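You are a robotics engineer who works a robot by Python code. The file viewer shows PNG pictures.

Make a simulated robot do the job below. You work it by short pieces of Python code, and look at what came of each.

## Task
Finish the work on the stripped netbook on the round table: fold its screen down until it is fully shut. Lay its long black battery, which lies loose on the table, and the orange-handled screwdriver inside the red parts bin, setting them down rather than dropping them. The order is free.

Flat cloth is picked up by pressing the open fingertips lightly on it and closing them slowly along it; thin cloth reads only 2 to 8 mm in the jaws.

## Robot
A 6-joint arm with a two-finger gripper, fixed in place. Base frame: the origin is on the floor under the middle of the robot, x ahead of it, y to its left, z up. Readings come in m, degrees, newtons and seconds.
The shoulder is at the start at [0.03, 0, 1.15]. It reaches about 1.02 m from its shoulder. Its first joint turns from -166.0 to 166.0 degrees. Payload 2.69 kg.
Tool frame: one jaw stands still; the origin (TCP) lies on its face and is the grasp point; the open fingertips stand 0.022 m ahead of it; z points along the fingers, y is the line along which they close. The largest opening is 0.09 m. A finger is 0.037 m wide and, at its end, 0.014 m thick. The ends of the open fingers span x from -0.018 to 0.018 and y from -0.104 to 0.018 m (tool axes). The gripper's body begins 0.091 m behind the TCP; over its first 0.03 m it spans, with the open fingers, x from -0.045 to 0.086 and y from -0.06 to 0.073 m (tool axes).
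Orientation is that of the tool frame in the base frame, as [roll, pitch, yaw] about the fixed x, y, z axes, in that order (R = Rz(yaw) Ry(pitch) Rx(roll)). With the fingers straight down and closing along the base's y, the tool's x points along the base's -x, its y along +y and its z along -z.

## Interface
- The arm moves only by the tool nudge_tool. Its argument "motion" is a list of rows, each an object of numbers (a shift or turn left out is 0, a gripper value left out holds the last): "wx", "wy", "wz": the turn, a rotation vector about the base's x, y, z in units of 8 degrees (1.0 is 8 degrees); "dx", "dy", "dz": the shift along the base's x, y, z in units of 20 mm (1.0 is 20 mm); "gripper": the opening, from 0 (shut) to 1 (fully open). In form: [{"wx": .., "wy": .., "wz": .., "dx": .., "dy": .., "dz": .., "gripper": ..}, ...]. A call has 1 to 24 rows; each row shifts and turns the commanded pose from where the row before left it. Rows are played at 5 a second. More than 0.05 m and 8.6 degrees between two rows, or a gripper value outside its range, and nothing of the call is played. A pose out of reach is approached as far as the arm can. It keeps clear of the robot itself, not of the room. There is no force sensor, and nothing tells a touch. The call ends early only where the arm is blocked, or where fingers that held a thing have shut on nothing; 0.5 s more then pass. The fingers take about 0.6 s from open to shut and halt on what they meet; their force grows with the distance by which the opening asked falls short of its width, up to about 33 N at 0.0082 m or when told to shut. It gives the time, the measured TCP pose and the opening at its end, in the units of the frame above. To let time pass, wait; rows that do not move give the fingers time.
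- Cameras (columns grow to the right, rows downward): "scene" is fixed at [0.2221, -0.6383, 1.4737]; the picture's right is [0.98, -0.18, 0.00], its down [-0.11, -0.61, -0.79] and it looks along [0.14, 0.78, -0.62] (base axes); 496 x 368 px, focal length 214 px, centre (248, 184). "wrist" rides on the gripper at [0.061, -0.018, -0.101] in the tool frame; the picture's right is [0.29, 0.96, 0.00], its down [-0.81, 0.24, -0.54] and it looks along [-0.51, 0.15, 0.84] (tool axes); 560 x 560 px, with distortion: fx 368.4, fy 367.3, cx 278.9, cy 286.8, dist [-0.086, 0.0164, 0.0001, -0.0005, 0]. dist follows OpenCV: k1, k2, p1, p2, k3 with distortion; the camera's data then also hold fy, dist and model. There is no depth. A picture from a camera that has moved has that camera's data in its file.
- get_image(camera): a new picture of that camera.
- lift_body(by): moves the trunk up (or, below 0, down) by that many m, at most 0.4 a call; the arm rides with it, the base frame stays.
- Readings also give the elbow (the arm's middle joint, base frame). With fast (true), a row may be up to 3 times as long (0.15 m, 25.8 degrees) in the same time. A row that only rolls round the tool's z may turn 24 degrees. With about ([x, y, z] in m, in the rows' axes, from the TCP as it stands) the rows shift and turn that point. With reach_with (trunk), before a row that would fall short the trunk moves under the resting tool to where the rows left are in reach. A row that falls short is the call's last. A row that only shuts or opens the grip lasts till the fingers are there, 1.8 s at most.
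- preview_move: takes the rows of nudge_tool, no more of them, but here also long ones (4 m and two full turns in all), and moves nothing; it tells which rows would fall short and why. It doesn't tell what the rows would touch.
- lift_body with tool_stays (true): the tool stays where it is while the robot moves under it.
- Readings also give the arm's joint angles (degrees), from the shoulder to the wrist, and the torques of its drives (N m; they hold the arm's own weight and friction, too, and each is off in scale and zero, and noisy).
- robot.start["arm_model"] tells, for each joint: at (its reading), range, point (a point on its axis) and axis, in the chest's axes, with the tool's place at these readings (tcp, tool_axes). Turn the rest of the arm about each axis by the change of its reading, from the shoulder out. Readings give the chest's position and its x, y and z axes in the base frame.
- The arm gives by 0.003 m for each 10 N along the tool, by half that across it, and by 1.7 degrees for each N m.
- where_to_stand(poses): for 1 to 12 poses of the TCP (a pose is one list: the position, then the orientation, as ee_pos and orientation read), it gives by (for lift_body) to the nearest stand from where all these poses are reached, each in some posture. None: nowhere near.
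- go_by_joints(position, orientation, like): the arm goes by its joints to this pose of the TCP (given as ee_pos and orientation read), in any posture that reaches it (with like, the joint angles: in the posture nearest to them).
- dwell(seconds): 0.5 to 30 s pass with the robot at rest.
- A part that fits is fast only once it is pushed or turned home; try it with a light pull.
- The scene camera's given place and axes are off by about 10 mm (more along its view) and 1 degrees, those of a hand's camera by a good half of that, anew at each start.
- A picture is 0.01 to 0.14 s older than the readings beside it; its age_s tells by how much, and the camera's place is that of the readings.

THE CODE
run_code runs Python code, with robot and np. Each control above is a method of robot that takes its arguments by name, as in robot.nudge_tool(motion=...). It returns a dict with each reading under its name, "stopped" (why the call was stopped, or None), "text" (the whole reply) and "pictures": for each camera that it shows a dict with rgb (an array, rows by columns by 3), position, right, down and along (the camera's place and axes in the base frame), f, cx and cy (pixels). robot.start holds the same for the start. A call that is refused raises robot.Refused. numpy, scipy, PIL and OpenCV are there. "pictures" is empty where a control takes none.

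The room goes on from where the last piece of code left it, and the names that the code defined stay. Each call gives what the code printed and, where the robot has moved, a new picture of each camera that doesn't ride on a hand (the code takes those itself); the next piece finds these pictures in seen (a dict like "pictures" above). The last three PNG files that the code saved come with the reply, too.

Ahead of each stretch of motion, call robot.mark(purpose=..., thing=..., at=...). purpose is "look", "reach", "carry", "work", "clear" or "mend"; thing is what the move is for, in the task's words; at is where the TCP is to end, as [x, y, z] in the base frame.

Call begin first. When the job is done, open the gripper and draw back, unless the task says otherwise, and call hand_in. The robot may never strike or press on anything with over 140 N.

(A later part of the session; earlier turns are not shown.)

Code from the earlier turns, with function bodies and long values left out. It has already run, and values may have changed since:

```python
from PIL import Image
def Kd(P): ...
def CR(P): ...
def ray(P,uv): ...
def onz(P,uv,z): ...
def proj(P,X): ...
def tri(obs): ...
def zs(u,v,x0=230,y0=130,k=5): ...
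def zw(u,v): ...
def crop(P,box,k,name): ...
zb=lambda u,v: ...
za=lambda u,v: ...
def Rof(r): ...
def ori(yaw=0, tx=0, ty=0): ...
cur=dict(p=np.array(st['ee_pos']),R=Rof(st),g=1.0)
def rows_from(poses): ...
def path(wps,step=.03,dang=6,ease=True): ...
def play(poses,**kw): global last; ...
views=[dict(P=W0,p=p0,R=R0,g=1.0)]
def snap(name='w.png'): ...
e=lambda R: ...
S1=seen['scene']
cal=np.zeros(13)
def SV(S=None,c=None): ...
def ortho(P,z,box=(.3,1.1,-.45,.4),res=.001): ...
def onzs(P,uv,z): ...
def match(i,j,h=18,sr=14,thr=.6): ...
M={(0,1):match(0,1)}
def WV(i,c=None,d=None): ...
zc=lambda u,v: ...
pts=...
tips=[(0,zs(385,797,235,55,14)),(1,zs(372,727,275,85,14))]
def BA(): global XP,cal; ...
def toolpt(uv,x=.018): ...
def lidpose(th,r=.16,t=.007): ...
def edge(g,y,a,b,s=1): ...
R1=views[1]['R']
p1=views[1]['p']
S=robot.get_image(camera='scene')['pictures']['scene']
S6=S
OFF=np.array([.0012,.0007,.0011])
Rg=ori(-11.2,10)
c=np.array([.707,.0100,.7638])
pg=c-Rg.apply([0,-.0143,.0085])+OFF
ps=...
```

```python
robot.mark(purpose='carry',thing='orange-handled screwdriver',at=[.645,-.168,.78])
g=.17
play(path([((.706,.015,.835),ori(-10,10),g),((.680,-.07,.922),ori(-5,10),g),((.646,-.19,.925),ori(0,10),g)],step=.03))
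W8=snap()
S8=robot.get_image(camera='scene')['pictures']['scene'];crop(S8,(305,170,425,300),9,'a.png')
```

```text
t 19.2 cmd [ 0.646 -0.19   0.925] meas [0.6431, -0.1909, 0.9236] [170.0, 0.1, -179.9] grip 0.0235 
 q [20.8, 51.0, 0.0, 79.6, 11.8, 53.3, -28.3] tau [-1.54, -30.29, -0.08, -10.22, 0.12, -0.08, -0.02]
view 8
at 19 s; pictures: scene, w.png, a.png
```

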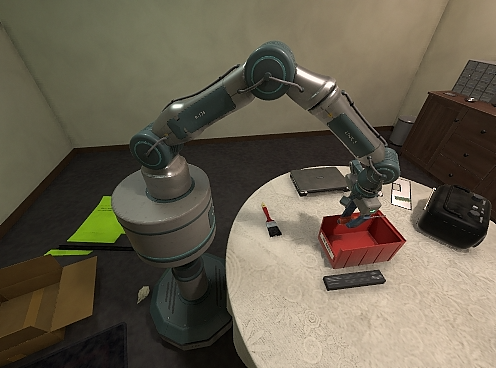

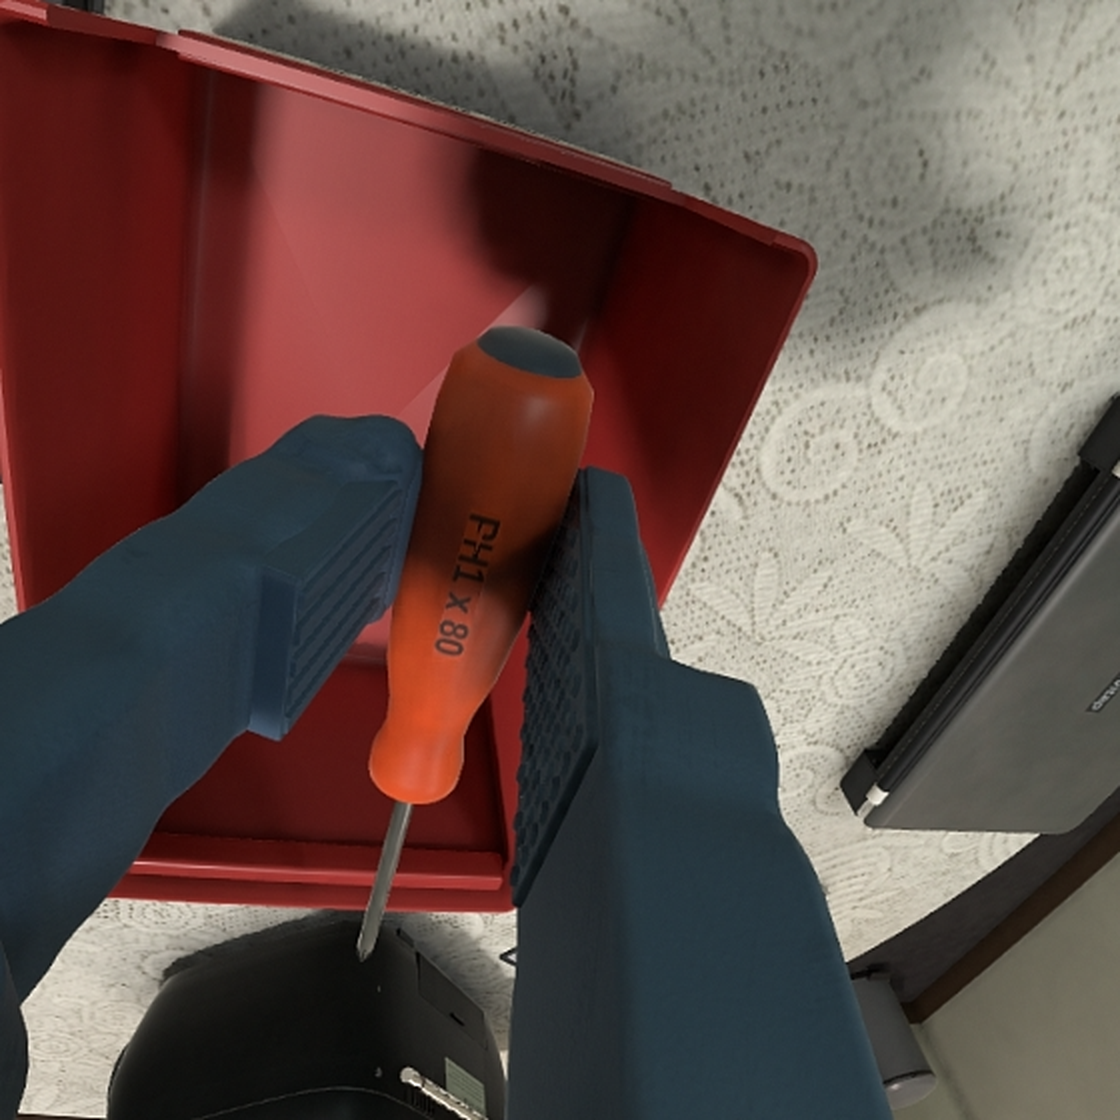

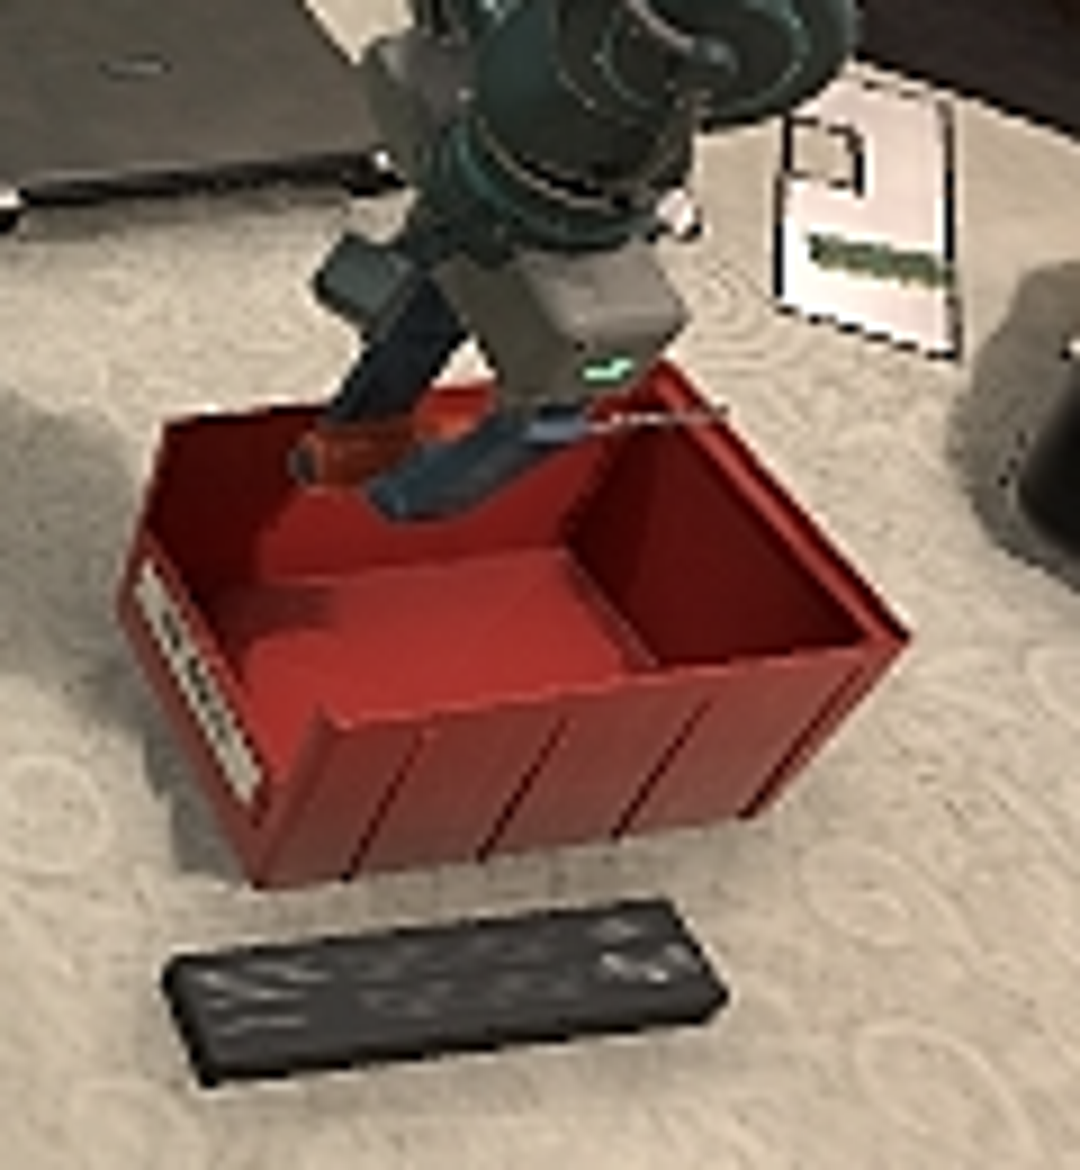

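```python
M[(1,8)]=match(1,8,thr=.55);M[(6,8)]=match(6,8,thr=.6);print(len(M[1,8]),len(M[6,8]))
z8=lambda u,v: zs(u,v,305,170,9)
pts['rimFL']={'s':zb(204,242),8:zw(813,246)}
pts['rimBL']={'s':zb(815,165),8:zw(517,911)}
pts['rimBLi']={'s':zb(800,195),8:zw(503,870)}
pts['flangeR']={'s':zb(392,585),8:zw(47,10)}
pts['heldtip']={'s':z8(730,410),8:zw(362,962)}
import io,contextlib
b=io.StringIO()
with contextlib.redirect_stdout(b): BA()
L=b.getvalue().splitlines();print('\n'.join(L[:4]+L[-5:]))
W=WV(8);zr=XP['rimFL'][2]
print('left rim inner',[onz(W,zw(*uv),zr) for uv in [(805,268),(750,402),(662,595),(776,245)]])
print('right rim inner',[onz(W,zw(*uv),zr) for uv in [(1,400),(24,608),(45,27)]])
for z in (.753,.756): print('floor',[onz(W,zw(*uv),z) for uv in [(195,70),(180,490),(637,203),(585,350),(345,660),(385,665)]])
for z in (.80,.81): print('front wall',[onz(W,zw(*uv),z) for uv in [(181,59),(430,131),(665,202),(181,32),(671,186)]])
print('front wall top scene',[ (lambda o,r:o+r*(.589-o[0])/r[0])(*ray(SV(),zb(*uv))) for uv in [(180,385),(340,680)]])
print('back wall',[onz(W,zw(*uv),XP['rimBLi'][2]) for uv in [(150,832),(500,852),(140,860),(498,878),(135,872),(500,890)]])
print('back corner',[ (lambda o,r:o+r*(-.151-o[1])/r[1])(*ray(W,zw(*uv))) for uv in [(490,705),(503,850)]])
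im=np.clip((W8['rgb']/255.)**.6*255,0,255).astype('u1');Image.fromarray(im).crop((30,300,280,480)).resize((1250,900),Image.BICUBIC).save('a.png')
```

```text
31 11
cost 95.71070674162283 534 cal [ 0.0036  0.0011  0.0036  0.0071 -0.0058 -0.002  -0.0001  0.0013  0.0023
 -0.0202  0.0041  0.0216  0.75  ] 
sd [0.0021 0.0013 0.0023 0.0015 0.0016 0.0023 0.0044 0.0051 0.0054 0.0061
 0.0043 0.0042 0.0022] tail [-0.2595  0.1931  0.1161  0.979   0.7139 -2.0641 -0.2026  1.4154]
rimFL [ 0.5839 -0.1475  0.878 ] [[0.1, 0.1], [0.0, 0.0]]
rimBL [ 0.8143 -0.1435  0.8761] [[0.0, -0.4], [-0.1, -0.1]]
rimBLi [ 0.811  -0.148   0.8617] [[-0.1, 0.3], [0.1, 0.1]]
flangeR [ 0.5845 -0.2806  0.8734] [[0.2, 0.0], [0.0, -0.0]]
heldtip [ 0.7891 -0.2004  0.9084] [[0.0, -0.1], [-0.0, -0.0]]
left rim inner [array([ 0.5881, -0.1472,  0.878 ]), array([ 0.6166, -0.146 ,  0.878 ]), array([ 0.6688, -0.1459,  0.878 ]), array([ 0.5859, -0.1549,  0.878 ])]
right rim inner [array([ 0.6491, -0.289 ,  0.878 ]), array([ 0.6988, -0.2889,  0.878 ]), array([ 0.5865, -0.2791,  0.878 ])]
floor [array([ 0.595 , -0.2874,  0.753 ]), array([ 0.7379, -0.2853,  0.753 ]), array([ 0.595 , -0.1468,  0.753 ]), array([ 0.6484, -0.148 ,  0.753 ]), array([ 0.8141, -0.2119,  0.753 ]), array([ 0.8142, -0.1934,  0.753 ])]
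floor [array([ 0.5948, -0.2867,  0.756 ]), array([ 0.7361, -0.2846,  0.756 ]), array([ 0.5948, -0.1477,  0.756 ]), array([ 0.6476, -0.1489,  0.756 ]), array([ 0.8114, -0.2121,  0.756 ]), array([ 0.8115, -0.1938,  0.756 ])]
front wall [array([ 0.5904, -0.2796,  0.8   ]), array([ 0.5904, -0.2192,  0.8   ]), array([ 0.5894, -0.153 ,  0.8   ]), array([ 0.5848, -0.2799,  0.8   ]), array([ 0.585 , -0.1529,  0.8   ])]
front wall [array([ 0.5898, -0.277 ,  0.81  ]), array([ 0.5898, -0.2195,  0.81  ]), array([ 0.5888, -0.1563,  0.81  ]), array([ 0.5845, -0.2774,  0.81  ]), array([ 0.5846, -0.1562,  0.81  ])]
front wall top scene [array([ 0.589 , -0.1522,  0.8076]), array([ 0.589 , -0.2724,  0.8092])]
back wall [array([ 0.8002, -0.2682,  0.8617]), array([ 0.7999, -0.152 ,  0.8617]), array([ 0.8162, -0.2717,  0.8617]), array([ 0.8162, -0.1486,  0.8617]), array([ 0.8234, -0.2735,  0.8617]), array([ 0.8241, -0.1458,  0.8617])]
back corner [array([ 0.7943, -0.151 ,  0.7928]), array([ 0.7993, -0.151 ,  0.8612])]
at 19 s; pictures: a.png
```

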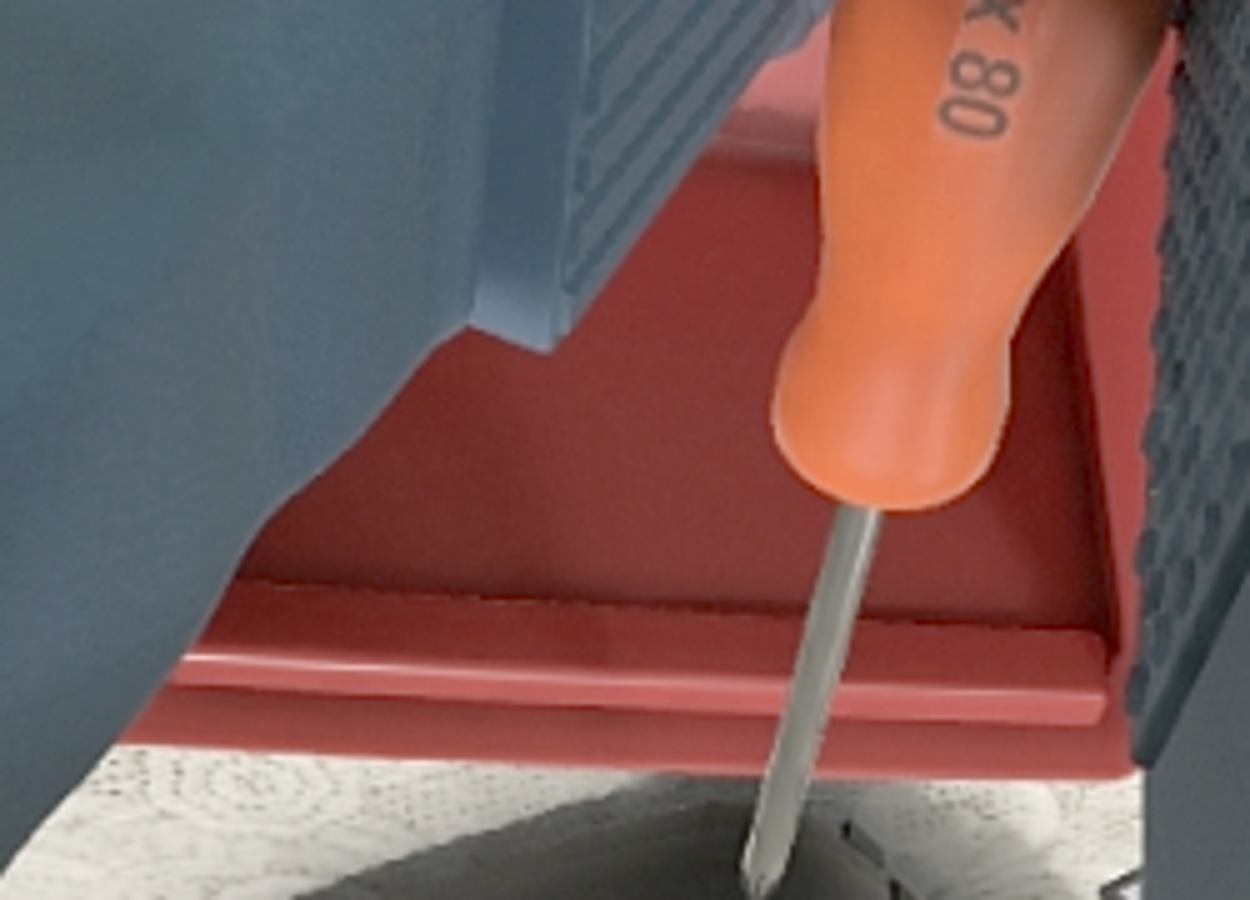

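```python
from PIL import ImageDraw
def overlay(S,i,k=14,half=(28,34)):
    P=SV(S);v=views[i];T=lambda q: v['p']+np.array(q)@v['R'].T
    c=proj(P,T([0,0,-.1]))[0].astype(int);box=(c[0]-half[0],c[1]-half[1],c[0]+half[0],c[1]+half[1])
    im=Image.fromarray(np.clip((S['rgb']/255.)**.7*255,0,255).astype('u1')).crop(box);im=im.resize((im.width*k,im.height*k),Image.BICUBIC);d=ImageDraw.Draw(im)
    for col,q in [('red',[.02,.073,-.091]),('orange',[.02,.073,-.121]),('yellow',[.02,.073,-.16]),('cyan',[.02,.045,-.091]),('blue',[.02,.02,-.091]),('lime',[.02,-.06,-.091]),('white',[.018,0,.022]),('magenta',[.061,-.018,-.101])]:
        u=(proj(P,T(q))[0]-box[:2]+.5)*k;d.ellipse([u[0]-4,u[1]-4,u[0]+4,u[1]+4],fill=col)
    return np.array(im)
Image.fromarray(np.hstack([overlay(S1,1),overlay(S6,6)])).save('a.png')
Image.fromarray(overlay(S8,8,14,(36,40))).save('b.png')
```

```text
at 19 s; pictures: a.png, b.png
```

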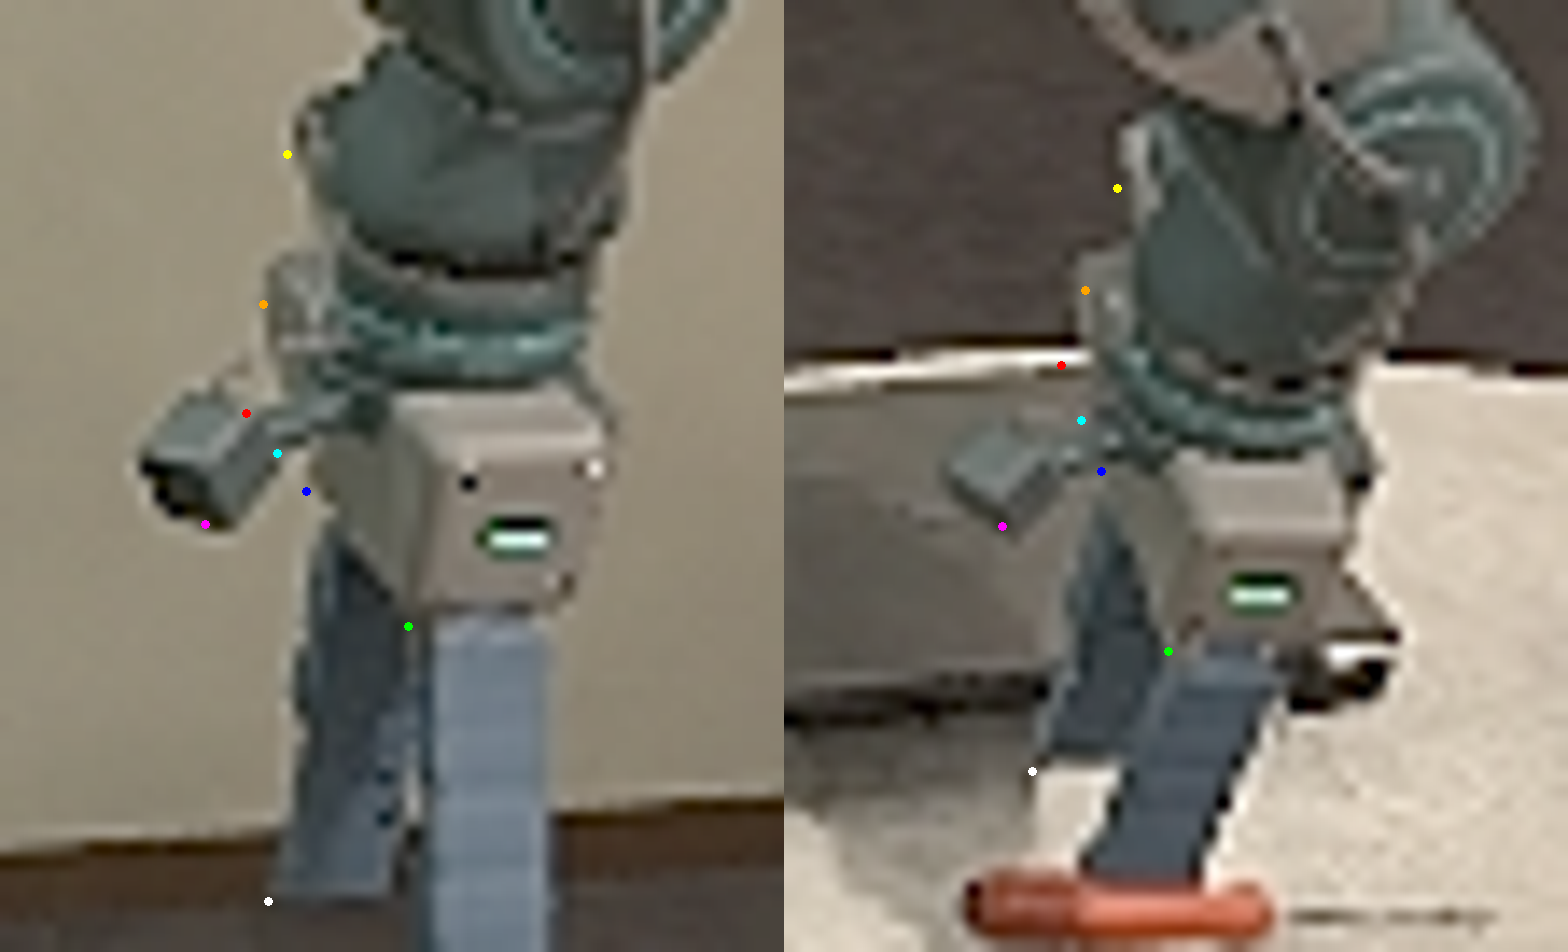

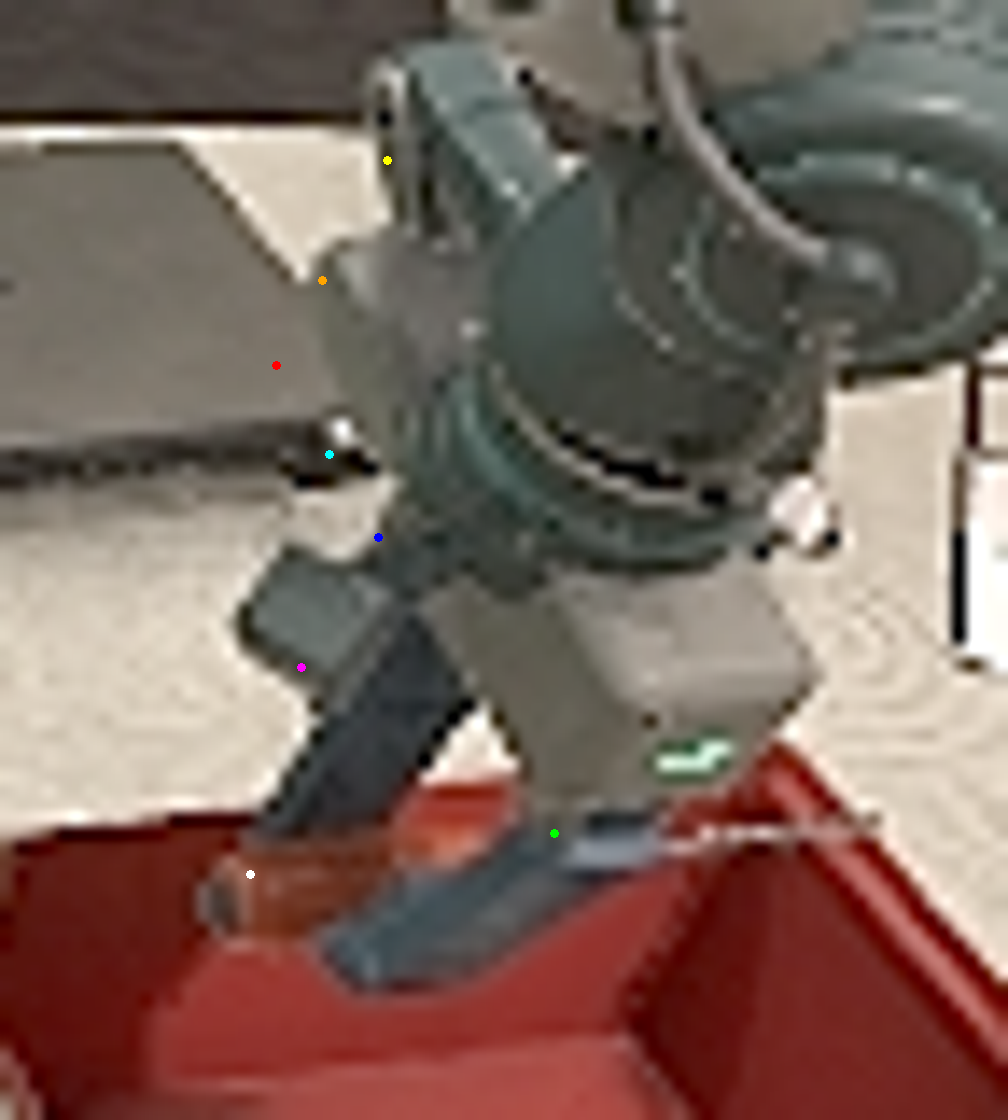

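```python
OFF=np.array([.0022,.0008,.0013])
pp=np.array([.636,-.1735,.7800])+OFF;Rp=ori(7,10)
robot.mark(purpose='carry',thing='orange-handled screwdriver',at=[float(x) for x in pp])
ps=path([(pp+[.001,-.005,.08],ori(5,10),g),(pp+[0,-.001,.016],Rp,g)],step=.028)+[(pp+[0,0,.007],Rp,g),(pp+[0,0,.0025],Rp,g),(pp,Rp,g)]
play(ps);W9=snap()
S9=robot.get_image(camera='scene')['pictures']['scene'];crop(S9,(305,170,425,300),9,'a.png')
```

```text
t 21.6 cmd [ 0.6382 -0.1727  0.7813] meas [0.6363, -0.1743, 0.783] [169.8, 0.2, -173.1] grip 0.0235 
 q [19.5, 64.2, 0.0, 77.7, 13.5, 43.1, -36.8] tau [-2.65, -28.8, 0.93, -7.32, 0.19, -0.14, -0.07]
view 9
at 22 s; pictures: scene, w.png, a.png
```

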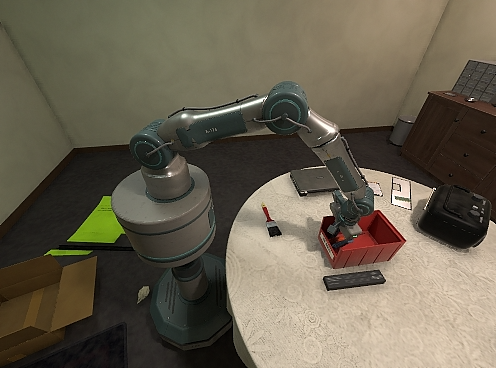

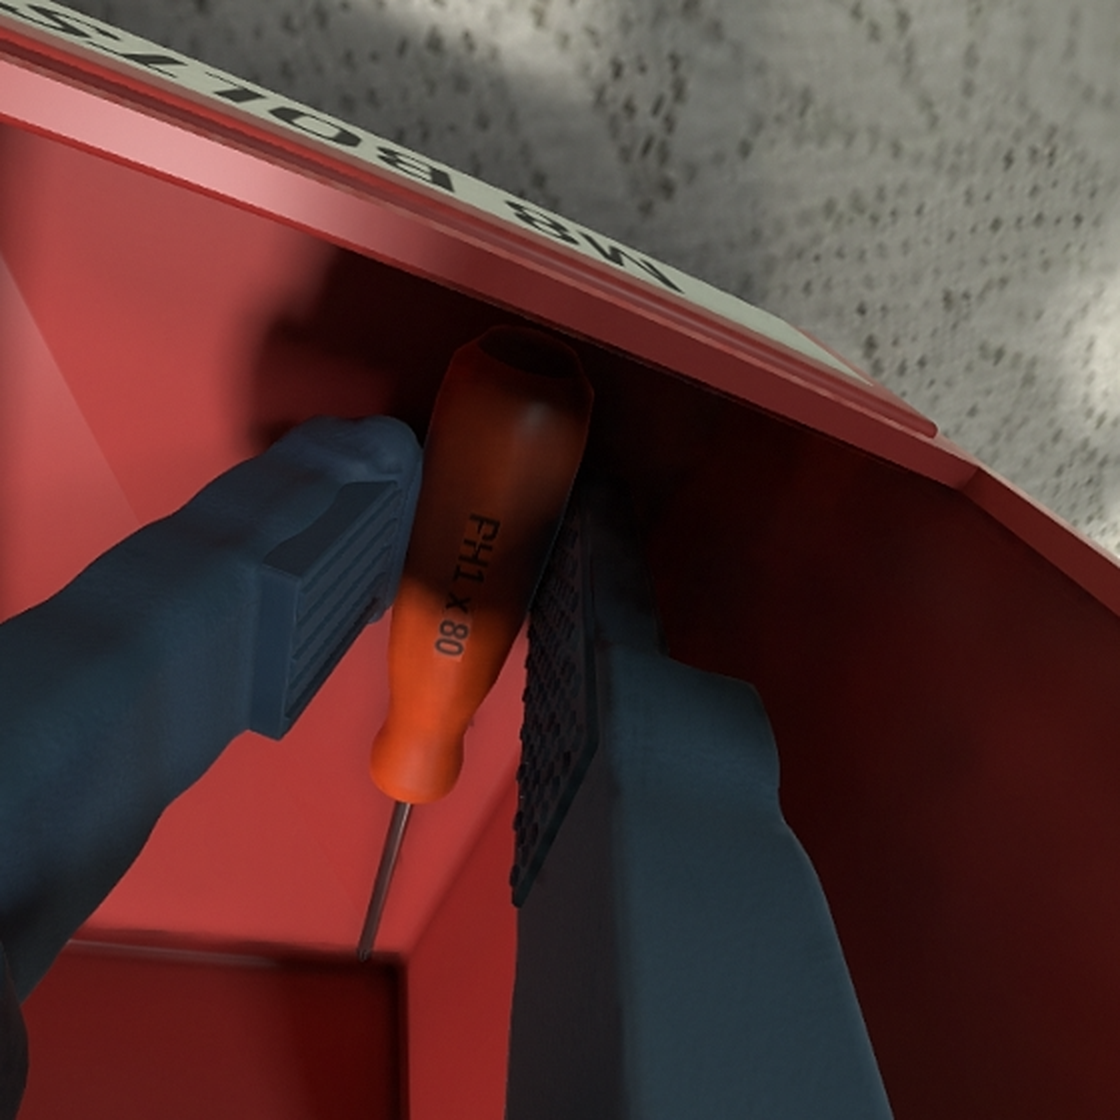

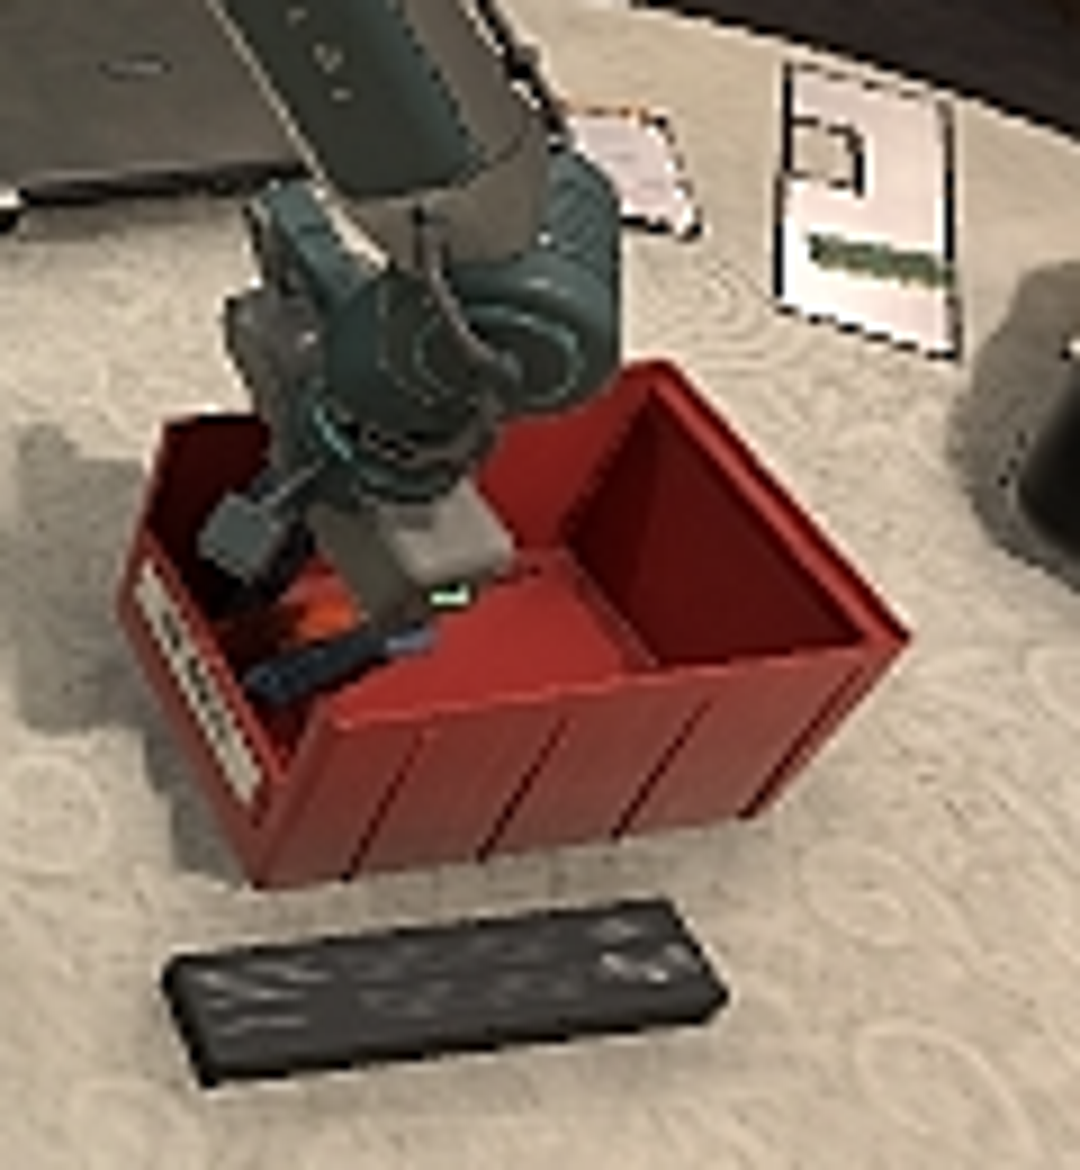

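```python
S=SV();zt=cal[12]
B=[onz(S,zb(*uv),z) for uv,z in [((248,1055),zt),((872,975),zt),((205,895),zt+.02),((818,822),zt+.02),((892,935),zt+.02)]];print(np.array(B))
p=cur['p'].copy()
robot.mark(purpose='clear',thing='orange-handled screwdriver',at=[.636,-.19,.915])
ps=[(p,Rp,.25),(p+[0,0,.002],Rp,.30),(p+[0,0,.004],Rp,.36),(p+[0,.001,.006],Rp,.39),(p+[0,.001,.016],Rp,.4),(p+[0,-.002,.036],Rp,.4),(p+[0,-.006,.064],ori(6,9),.42),(p+[0,-.011,.095],ori(5,8),.45),(p+[-.001,-.02,.124],ori(4,7),.48)]
play(ps);W10=snap('a.png')
robot.mark(purpose='reach',thing='long black battery',at=[.63,-.322,.776])
play(path([((.635,-.245,.928),ori(1,4),.58),((.632,-.322,.915),ori(-2.5,2),.7)],step=.035));W11=snap()
```

```text
[[ 0.5341 -0.3548  0.75  ]
 [ 0.7366 -0.3625  0.75  ]
 [ 0.5338 -0.3144  0.77  ]
 [ 0.7372 -0.3226  0.77  ]
 [ 0.7365 -0.3598  0.77  ]]
t 24.8 cmd [ 0.6372 -0.1927  0.9053] meas [0.6368, -0.1907, 0.906] [172.8, 0.1, -176.1] grip 0.0436 
 q [20.0, 51.4, 0.0, 81.7, 8.7, 49.7, -29.7] tau [-1.49, -29.97, -0.01, -9.49, 0.05, -0.05, -0.08]
view 10
t 26.7 cmd [ 0.632 -0.322  0.915] meas [0.6298, -0.3218, 0.9156] [177.8, 0.0, 177.6] grip 0.0634 
 q [28.9, 55.3, 0.0, 71.3, 2.3, 54.1, -27.9] tau [-0.38, -31.07, 0.21, -9.9, 0.02, -0.21, -0.13]
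view 11
at 27 s; pictures: scene, a.png, w.png
```

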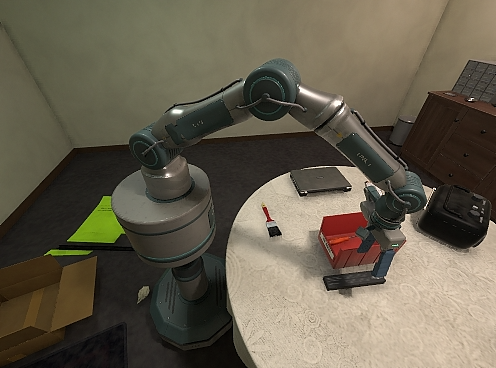

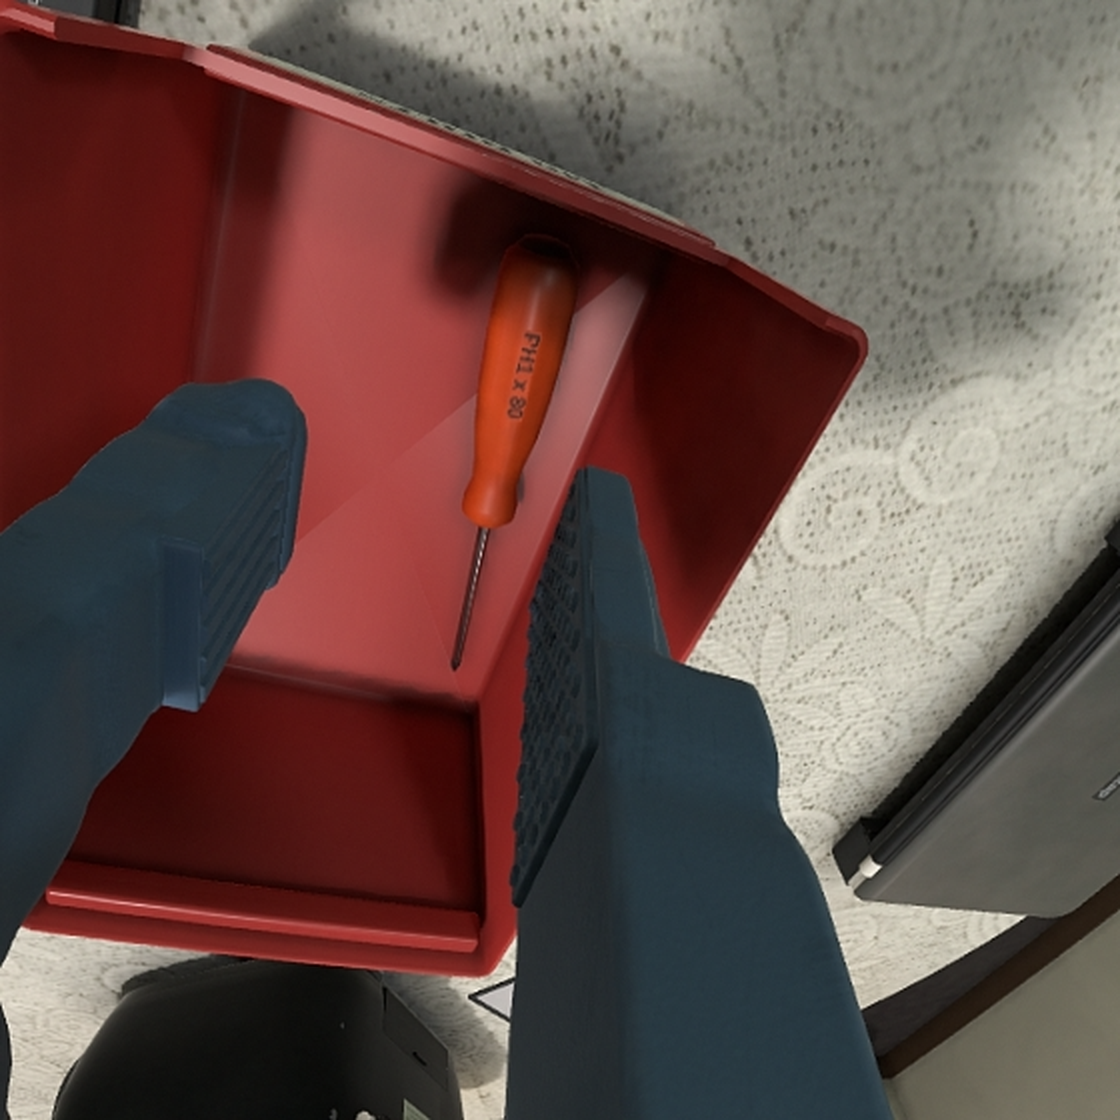

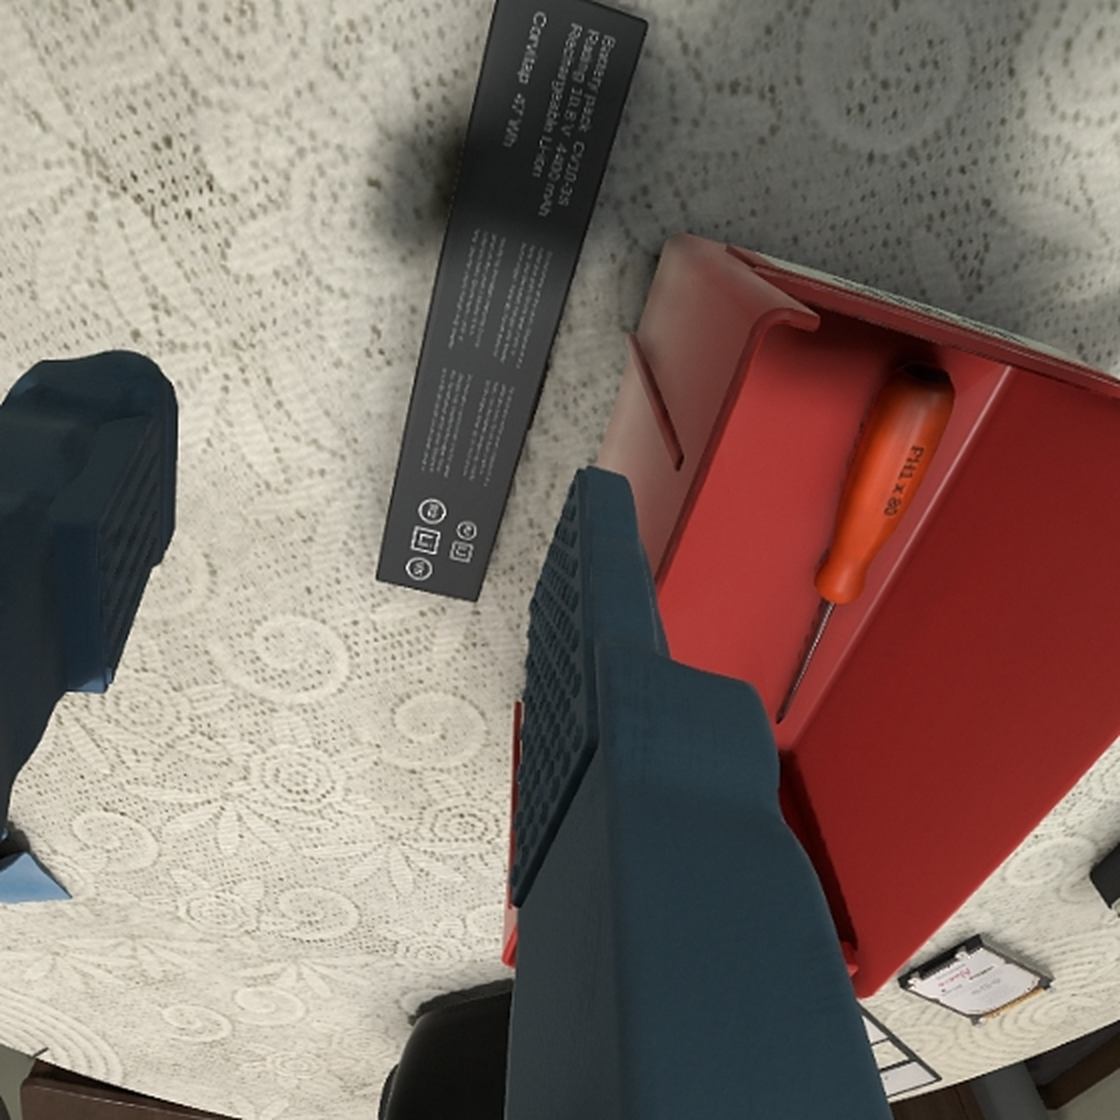

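```python
M[(8,10)]=match(8,10,thr=.6);M[(1,10)]=match(1,10,thr=.55);M[(10,11)]=match(10,11,thr=.6);print([len(m) for m in M.values()])
pts['rimFL'][10]=zw(864,333);pts['rimBL'][10]=zw(492,976);pts['rimBL'][11]=zw(865,1000)
pts['flangeR'][10]=zw(56,17);pts['flangeR'][11]=zw(821,317)
pts['ledgeL']={8:zw(500,890),10:zw(476,951),11:zw(853,976)}
pts['tipin']={10:zw(456,670),11:zw(778,724)};pts['neckin']={10:zw(485,522),11:zw(835,597)}
pts['lipL']={8:zw(665,202),9:zw(958,490),10:zw(720,267)}
pts['batA']={'s':zb(203,892),11:zw(648,20)};pts['batB']={'s':zb(818,820),11:zw(476,601)};pts['batC']={'s':zb(894,935),11:zw(375,580)}
pts['cov4'][8]=zw(500,957);pts['cov4'][10]=zw(468,996)
del pts['rimBLi']
b=io.StringIO()
with contextlib.redirect_stdout(b): BA()
L=b.getvalue().splitlines();print('\n'.join(L[:4]+L[-11:]))
W=WV(11)
for z in (.768,.772):
    print(z,[onz(W,zw(*uv),z) for uv in [(648,20),(592,0),(476,601),(375,580),(494,0)]])
print('bin outer',[onz(W,zw(*uv),z) for uv,z in [((664,250),.75),((629,335),.75),((598,465),.75),((752,325),.876),((656,575),.876),((762,335),.876),((660,600),.876)]])
W=WV(10);zl=XP['ledgeL'][2]
print('ledge',[onz(W,zw(*uv),zl) for uv in [(50,892),(474,940),(48,905)]])
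print('lip',[onz(W,zw(*uv),XP['lipL'][2]) for uv in [(207,75),(450,165),(720,267)]])
print('floor back',[onz(W,zw(*uv),.756) for uv in [(230,668),(477,712)]])
print('handle edge',[onz(W,zw(*uv),.769) for uv in [(503,260),(488,330),(478,400),(473,470),(463,503)]])
for uv in [(178,400),(150,357),(125,351),(40,363),(152,415),(100,520)]: print(uv,toolpt(uv))
```

```text
[56, 15, 48, 9, 31, 11, 42, 19, 0]
cost 111.39818342173118 716 cal [ 0.0034  0.0013  0.0031  0.0074 -0.0057 -0.0007 -0.0012  0.0007  0.0036
 -0.0209  0.0036  0.021   0.7504] 
sd [0.0021 0.0012 0.0022 0.0013 0.0014 0.0018 0.0039 0.0044 0.0049 0.0052
 0.0041 0.0034 0.0021] tail [-0.2604  0.3028 -0.0159  0.9314  0.6894 -2.3885 -0.1825  1.099 ]
rimFL [ 0.5839 -0.1474  0.8776] [[-0.0, 0.1], [-0.6, 0.3], [0.6, -0.2]]
rimBL [ 0.8222 -0.141   0.8719] [[0.9, -0.4], [0.3, 0.2], [-0.5, -0.0], [0.3, -0.6]]
flangeR [ 0.5836 -0.2803  0.8749] [[-0.0, -0.4], [0.0, -1.7], [0.0, 0.7], [-0.2, 0.2]]
heldtip [ 0.7897 -0.2008  0.9084] [[0.0, -0.1], [-0.0, -0.0]]
ledgeL [ 0.8156 -0.1487  0.8668] [[0.4, -0.6], [-0.3, 0.1], [-0.1, 0.5]]
tipin [ 0.7847 -0.1645  0.7567] [[-0.0, 0.2], [0.0, -0.3]]
neckin [ 0.7037 -0.1769  0.7652] [[0.1, -0.2], [-0.1, 0.2]]
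lipL [ 0.5877 -0.1574  0.821 ] [[4.7, 0.8], [0.0, 0.0], [-1.6, -1.4]]
batA [ 0.535  -0.3152  0.7691] [[0.5, 0.4], [0.2, -0.0]]
batB [ 0.7374 -0.3228  0.7695] [[-0.2, 0.1], [-0.0, 0.1]]
batC [ 0.7327 -0.3631  0.7752] [[-0.2, 0.1], [-0.0, 0.1]]
0.768 [array([ 0.5349, -0.3152,  0.768 ]), array([ 0.5344, -0.3314,  0.768 ]), array([ 0.7383, -0.3227,  0.768 ]), array([ 0.7377, -0.3638,  0.768 ]), array([ 0.5411, -0.3572,  0.768 ])]
0.772 [array([ 0.5354, -0.3156,  0.772 ]), array([ 0.5349, -0.3315,  0.772 ]), array([ 0.7355, -0.323 ,  0.772 ]), array([ 0.7349, -0.3634,  0.772 ]), array([ 0.5415, -0.3569,  0.772 ])]
bin outer [array([ 0.5941, -0.2882,  0.75  ]), array([ 0.6247, -0.2912,  0.75  ]), array([ 0.6762, -0.2878,  0.75  ]), array([ 0.5881, -0.2927,  0.876 ]), array([ 0.6452, -0.2925,  0.876 ]), array([ 0.5894, -0.2902,  0.876 ]), array([ 0.6514, -0.2894,  0.876 ])]
ledge [array([ 0.8096, -0.2852,  0.8668]), array([ 0.8083, -0.1513,  0.8668]), array([ 0.8172, -0.286 ,  0.8668])]
lip [array([ 0.5887, -0.2746,  0.821 ]), array([ 0.589 , -0.2233,  0.821 ]), array([ 0.588 , -0.1564,  0.821 ])]
floor back [array([ 0.8099, -0.2576,  0.756 ]), array([ 0.8075, -0.1478,  0.756 ])]
handle edge [array([ 0.6132, -0.2005,  0.769 ]), array([ 0.6348, -0.1981,  0.769 ]), array([ 0.6579, -0.1941,  0.769 ]), array([ 0.683 , -0.1881,  0.769 ]), array([ 0.6966, -0.1876,  0.769 ])]
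(178, 400) [ 0.018  -0.0595 -0.0004]
(150, 357) [ 0.018  -0.0691  0.0115]
(125, 351) [ 0.018  -0.0729  0.0113]
(40, 363) [ 0.018  -0.0791 -0.0001]
(152, 415) [ 0.018  -0.0602 -0.0067]
(100, 520) [ 0.018  -0.0536 -0.0323]
at 27 s; pictures: none, as the robot has not moved
```

```python
im=np.clip((W11['rgb']/255.)**.6*255,0,255).astype('u1');Image.fromarray(im).crop((180,90,320,310)).resize((700,1100),Image.BICUBIC).save('a.png')
print([onz(WV(11),zw(*uv),.764) for uv in [(546,372),(530,428)]])
print(tri([(WV(8),zw(671,186)),(WV(9),zw(937,432)),(WV(10),zw(715,245))]),tri([(WV(9),zw(958,490)),(WV(10),zw(720,267))]))
```

```text
[array([ 0.6407, -0.3177,  0.764 ]), array([ 0.6621, -0.3183,  0.764 ])]
(array([ 0.5844, -0.1574,  0.8138]), [array([0.1, 0.2]), array([ 0.5, -0.5]), array([-0.2,  0.1])]) (array([ 0.5881, -0.1558,  0.8195]), [array([-0.2,  0.2]), array([ 0.1, -0.1])])
at 27 s; pictures: a.png
```

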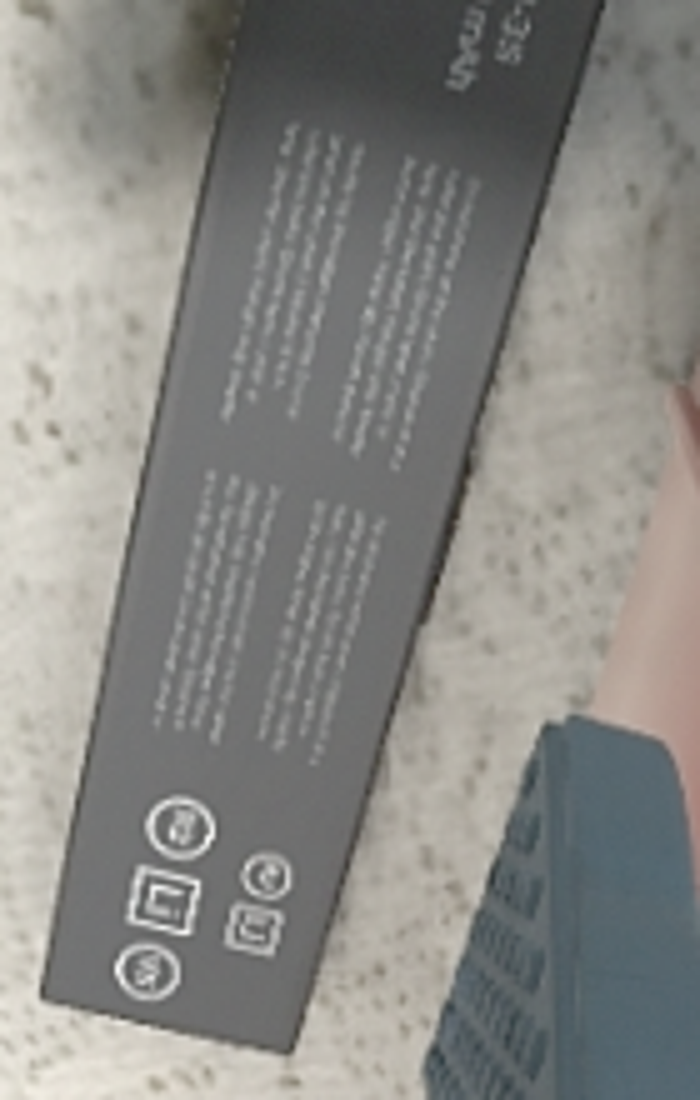

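```python
OFF=np.array([.002,.0005,.0008]);Rb=ori(-2.1,.7)
pb=np.array([.639,-.3183,.7757])+OFF
robot.mark(purpose='reach',thing='long black battery',at=[float(x) for x in pb])
ps=[(pb+[-.008,-.005,.126],ori(-2.4,2),.7),(pb+[-.005,-.005,.100],ori(-2.3,2),.7),(pb+[-.002,-.003,.072],ori(-2.2,2),.66),(pb+[0,.001,.045],ori(-2.1,2),.66),(pb+[0,.0035,.024],ori(-2.1,2),.66),(pb+[0,.0035,.011],ori(-2.1,1.6),.62),(pb+[0,.002,.003],ori(-2.1,1),.62),(pb,Rb,.58),(pb,Rb,.48),(pb,Rb,.3)]
play(ps);W12=snap()
S12=robot.get_image(camera='scene')['pictures']['scene'];crop(S12,(305,180,425,310),9,'a.png')
```

```text
t 29.2 cmd [ 0.641  -0.3178  0.7765] meas [0.6399, -0.3189, 0.7763] [179.2, 0.1, 177.7] grip 0.0431 
 q [27.9, 69.2, 0.0, 66.2, 1.1, 44.5, -26.4] tau [-1.69, -31.57, -0.11, -9.98, -0.08, -0.05, 0.08]
view 12
at 29 s; pictures: scene, w.png, a.png
```

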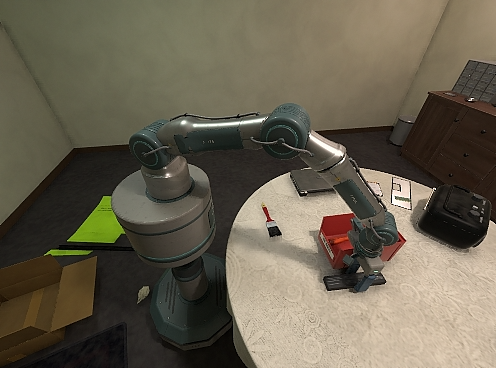

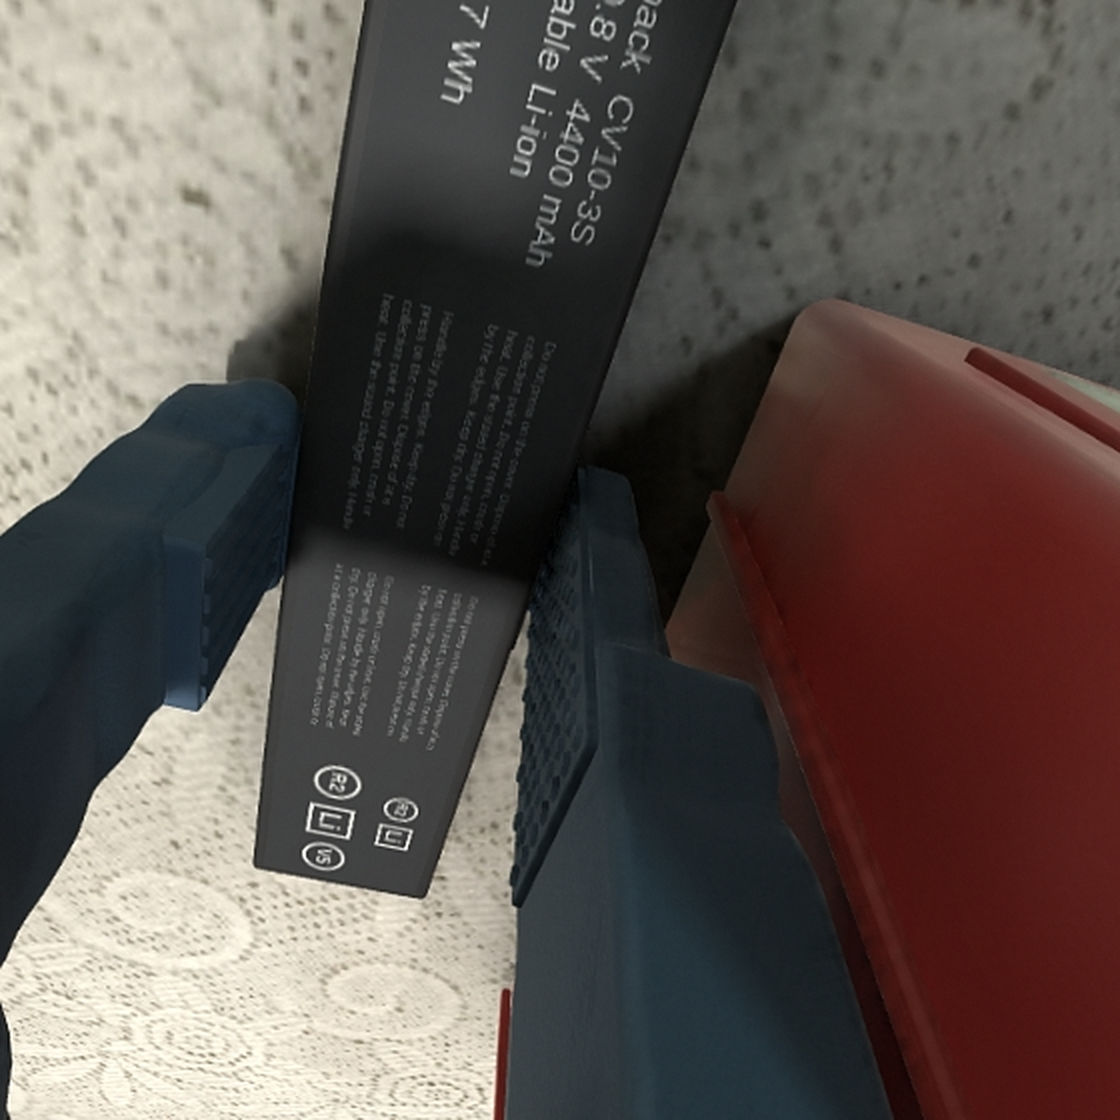

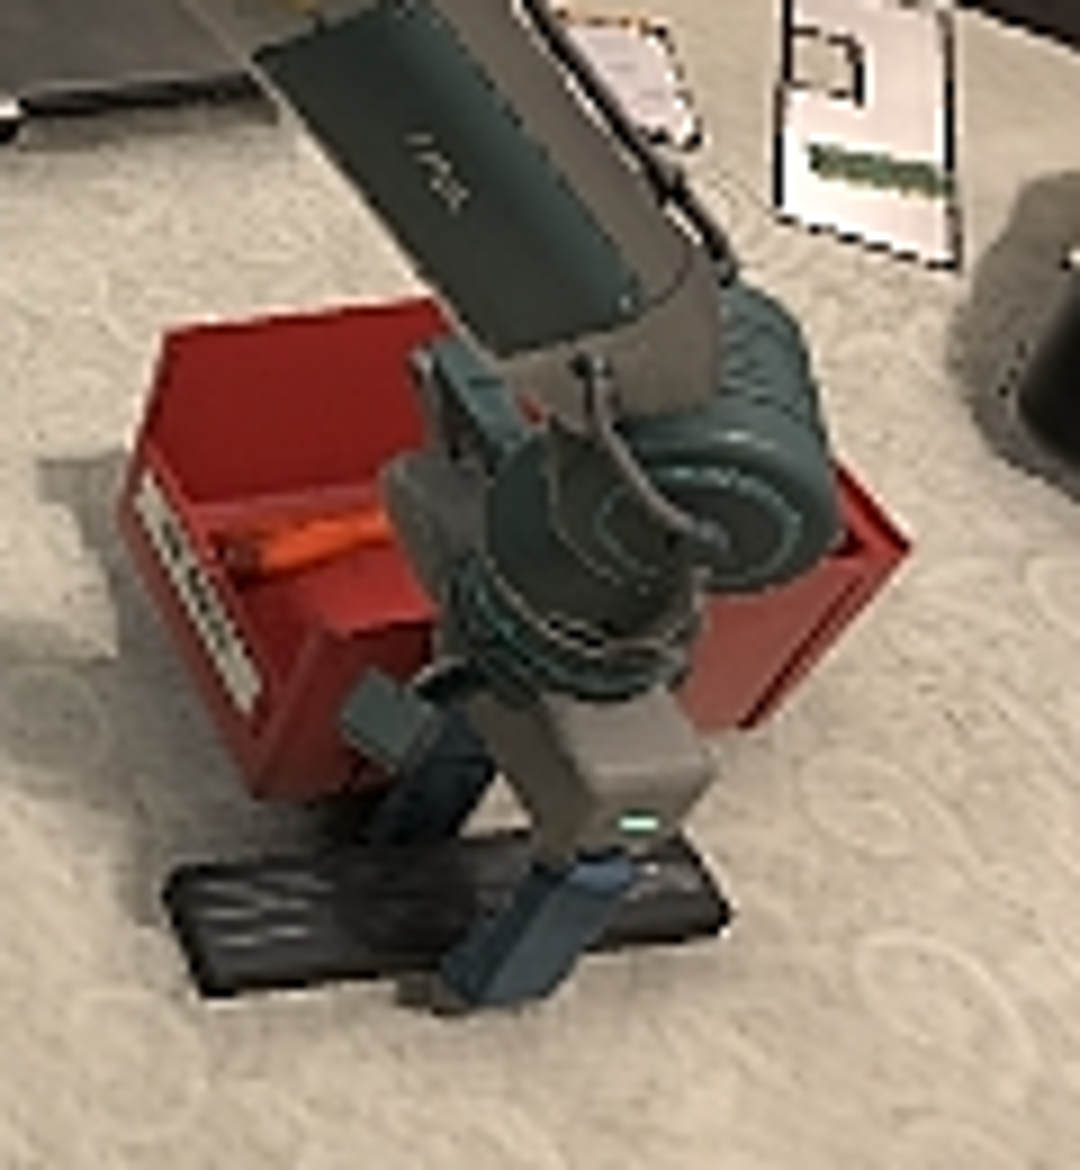

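```python
g=.3
robot.mark(purpose='carry',thing='long black battery',at=[.7035,-.214,.782])
play(path([((.642,-.326,.835),ori(-2,.5),g),((.655,-.318,.917),ori(-1.5,0),g),((.680,-.265,.932),ori(-.5,0),g),((.697,-.214,.918),ori(0,0),g)],step=.028))
W13=snap()
S13=robot.get_image(camera='scene')['pictures']['scene'];crop(S13,(305,170,425,300),9,'a.png')
```

```text
t 31.8 cmd [ 0.697 -0.214  0.918] meas [0.6958, -0.2132, 0.9193] [179.6, 0.3, -179.9] grip 0.0431 
 q [17.9, 56.9, 0.0, 67.4, 0.4, 55.3, -18.3] tau [-0.63, -34.18, -0.51, -11.59, 0.06, -0.1, -0.01]
view 13
at 32 s; pictures: scene, w.png, a.png
```

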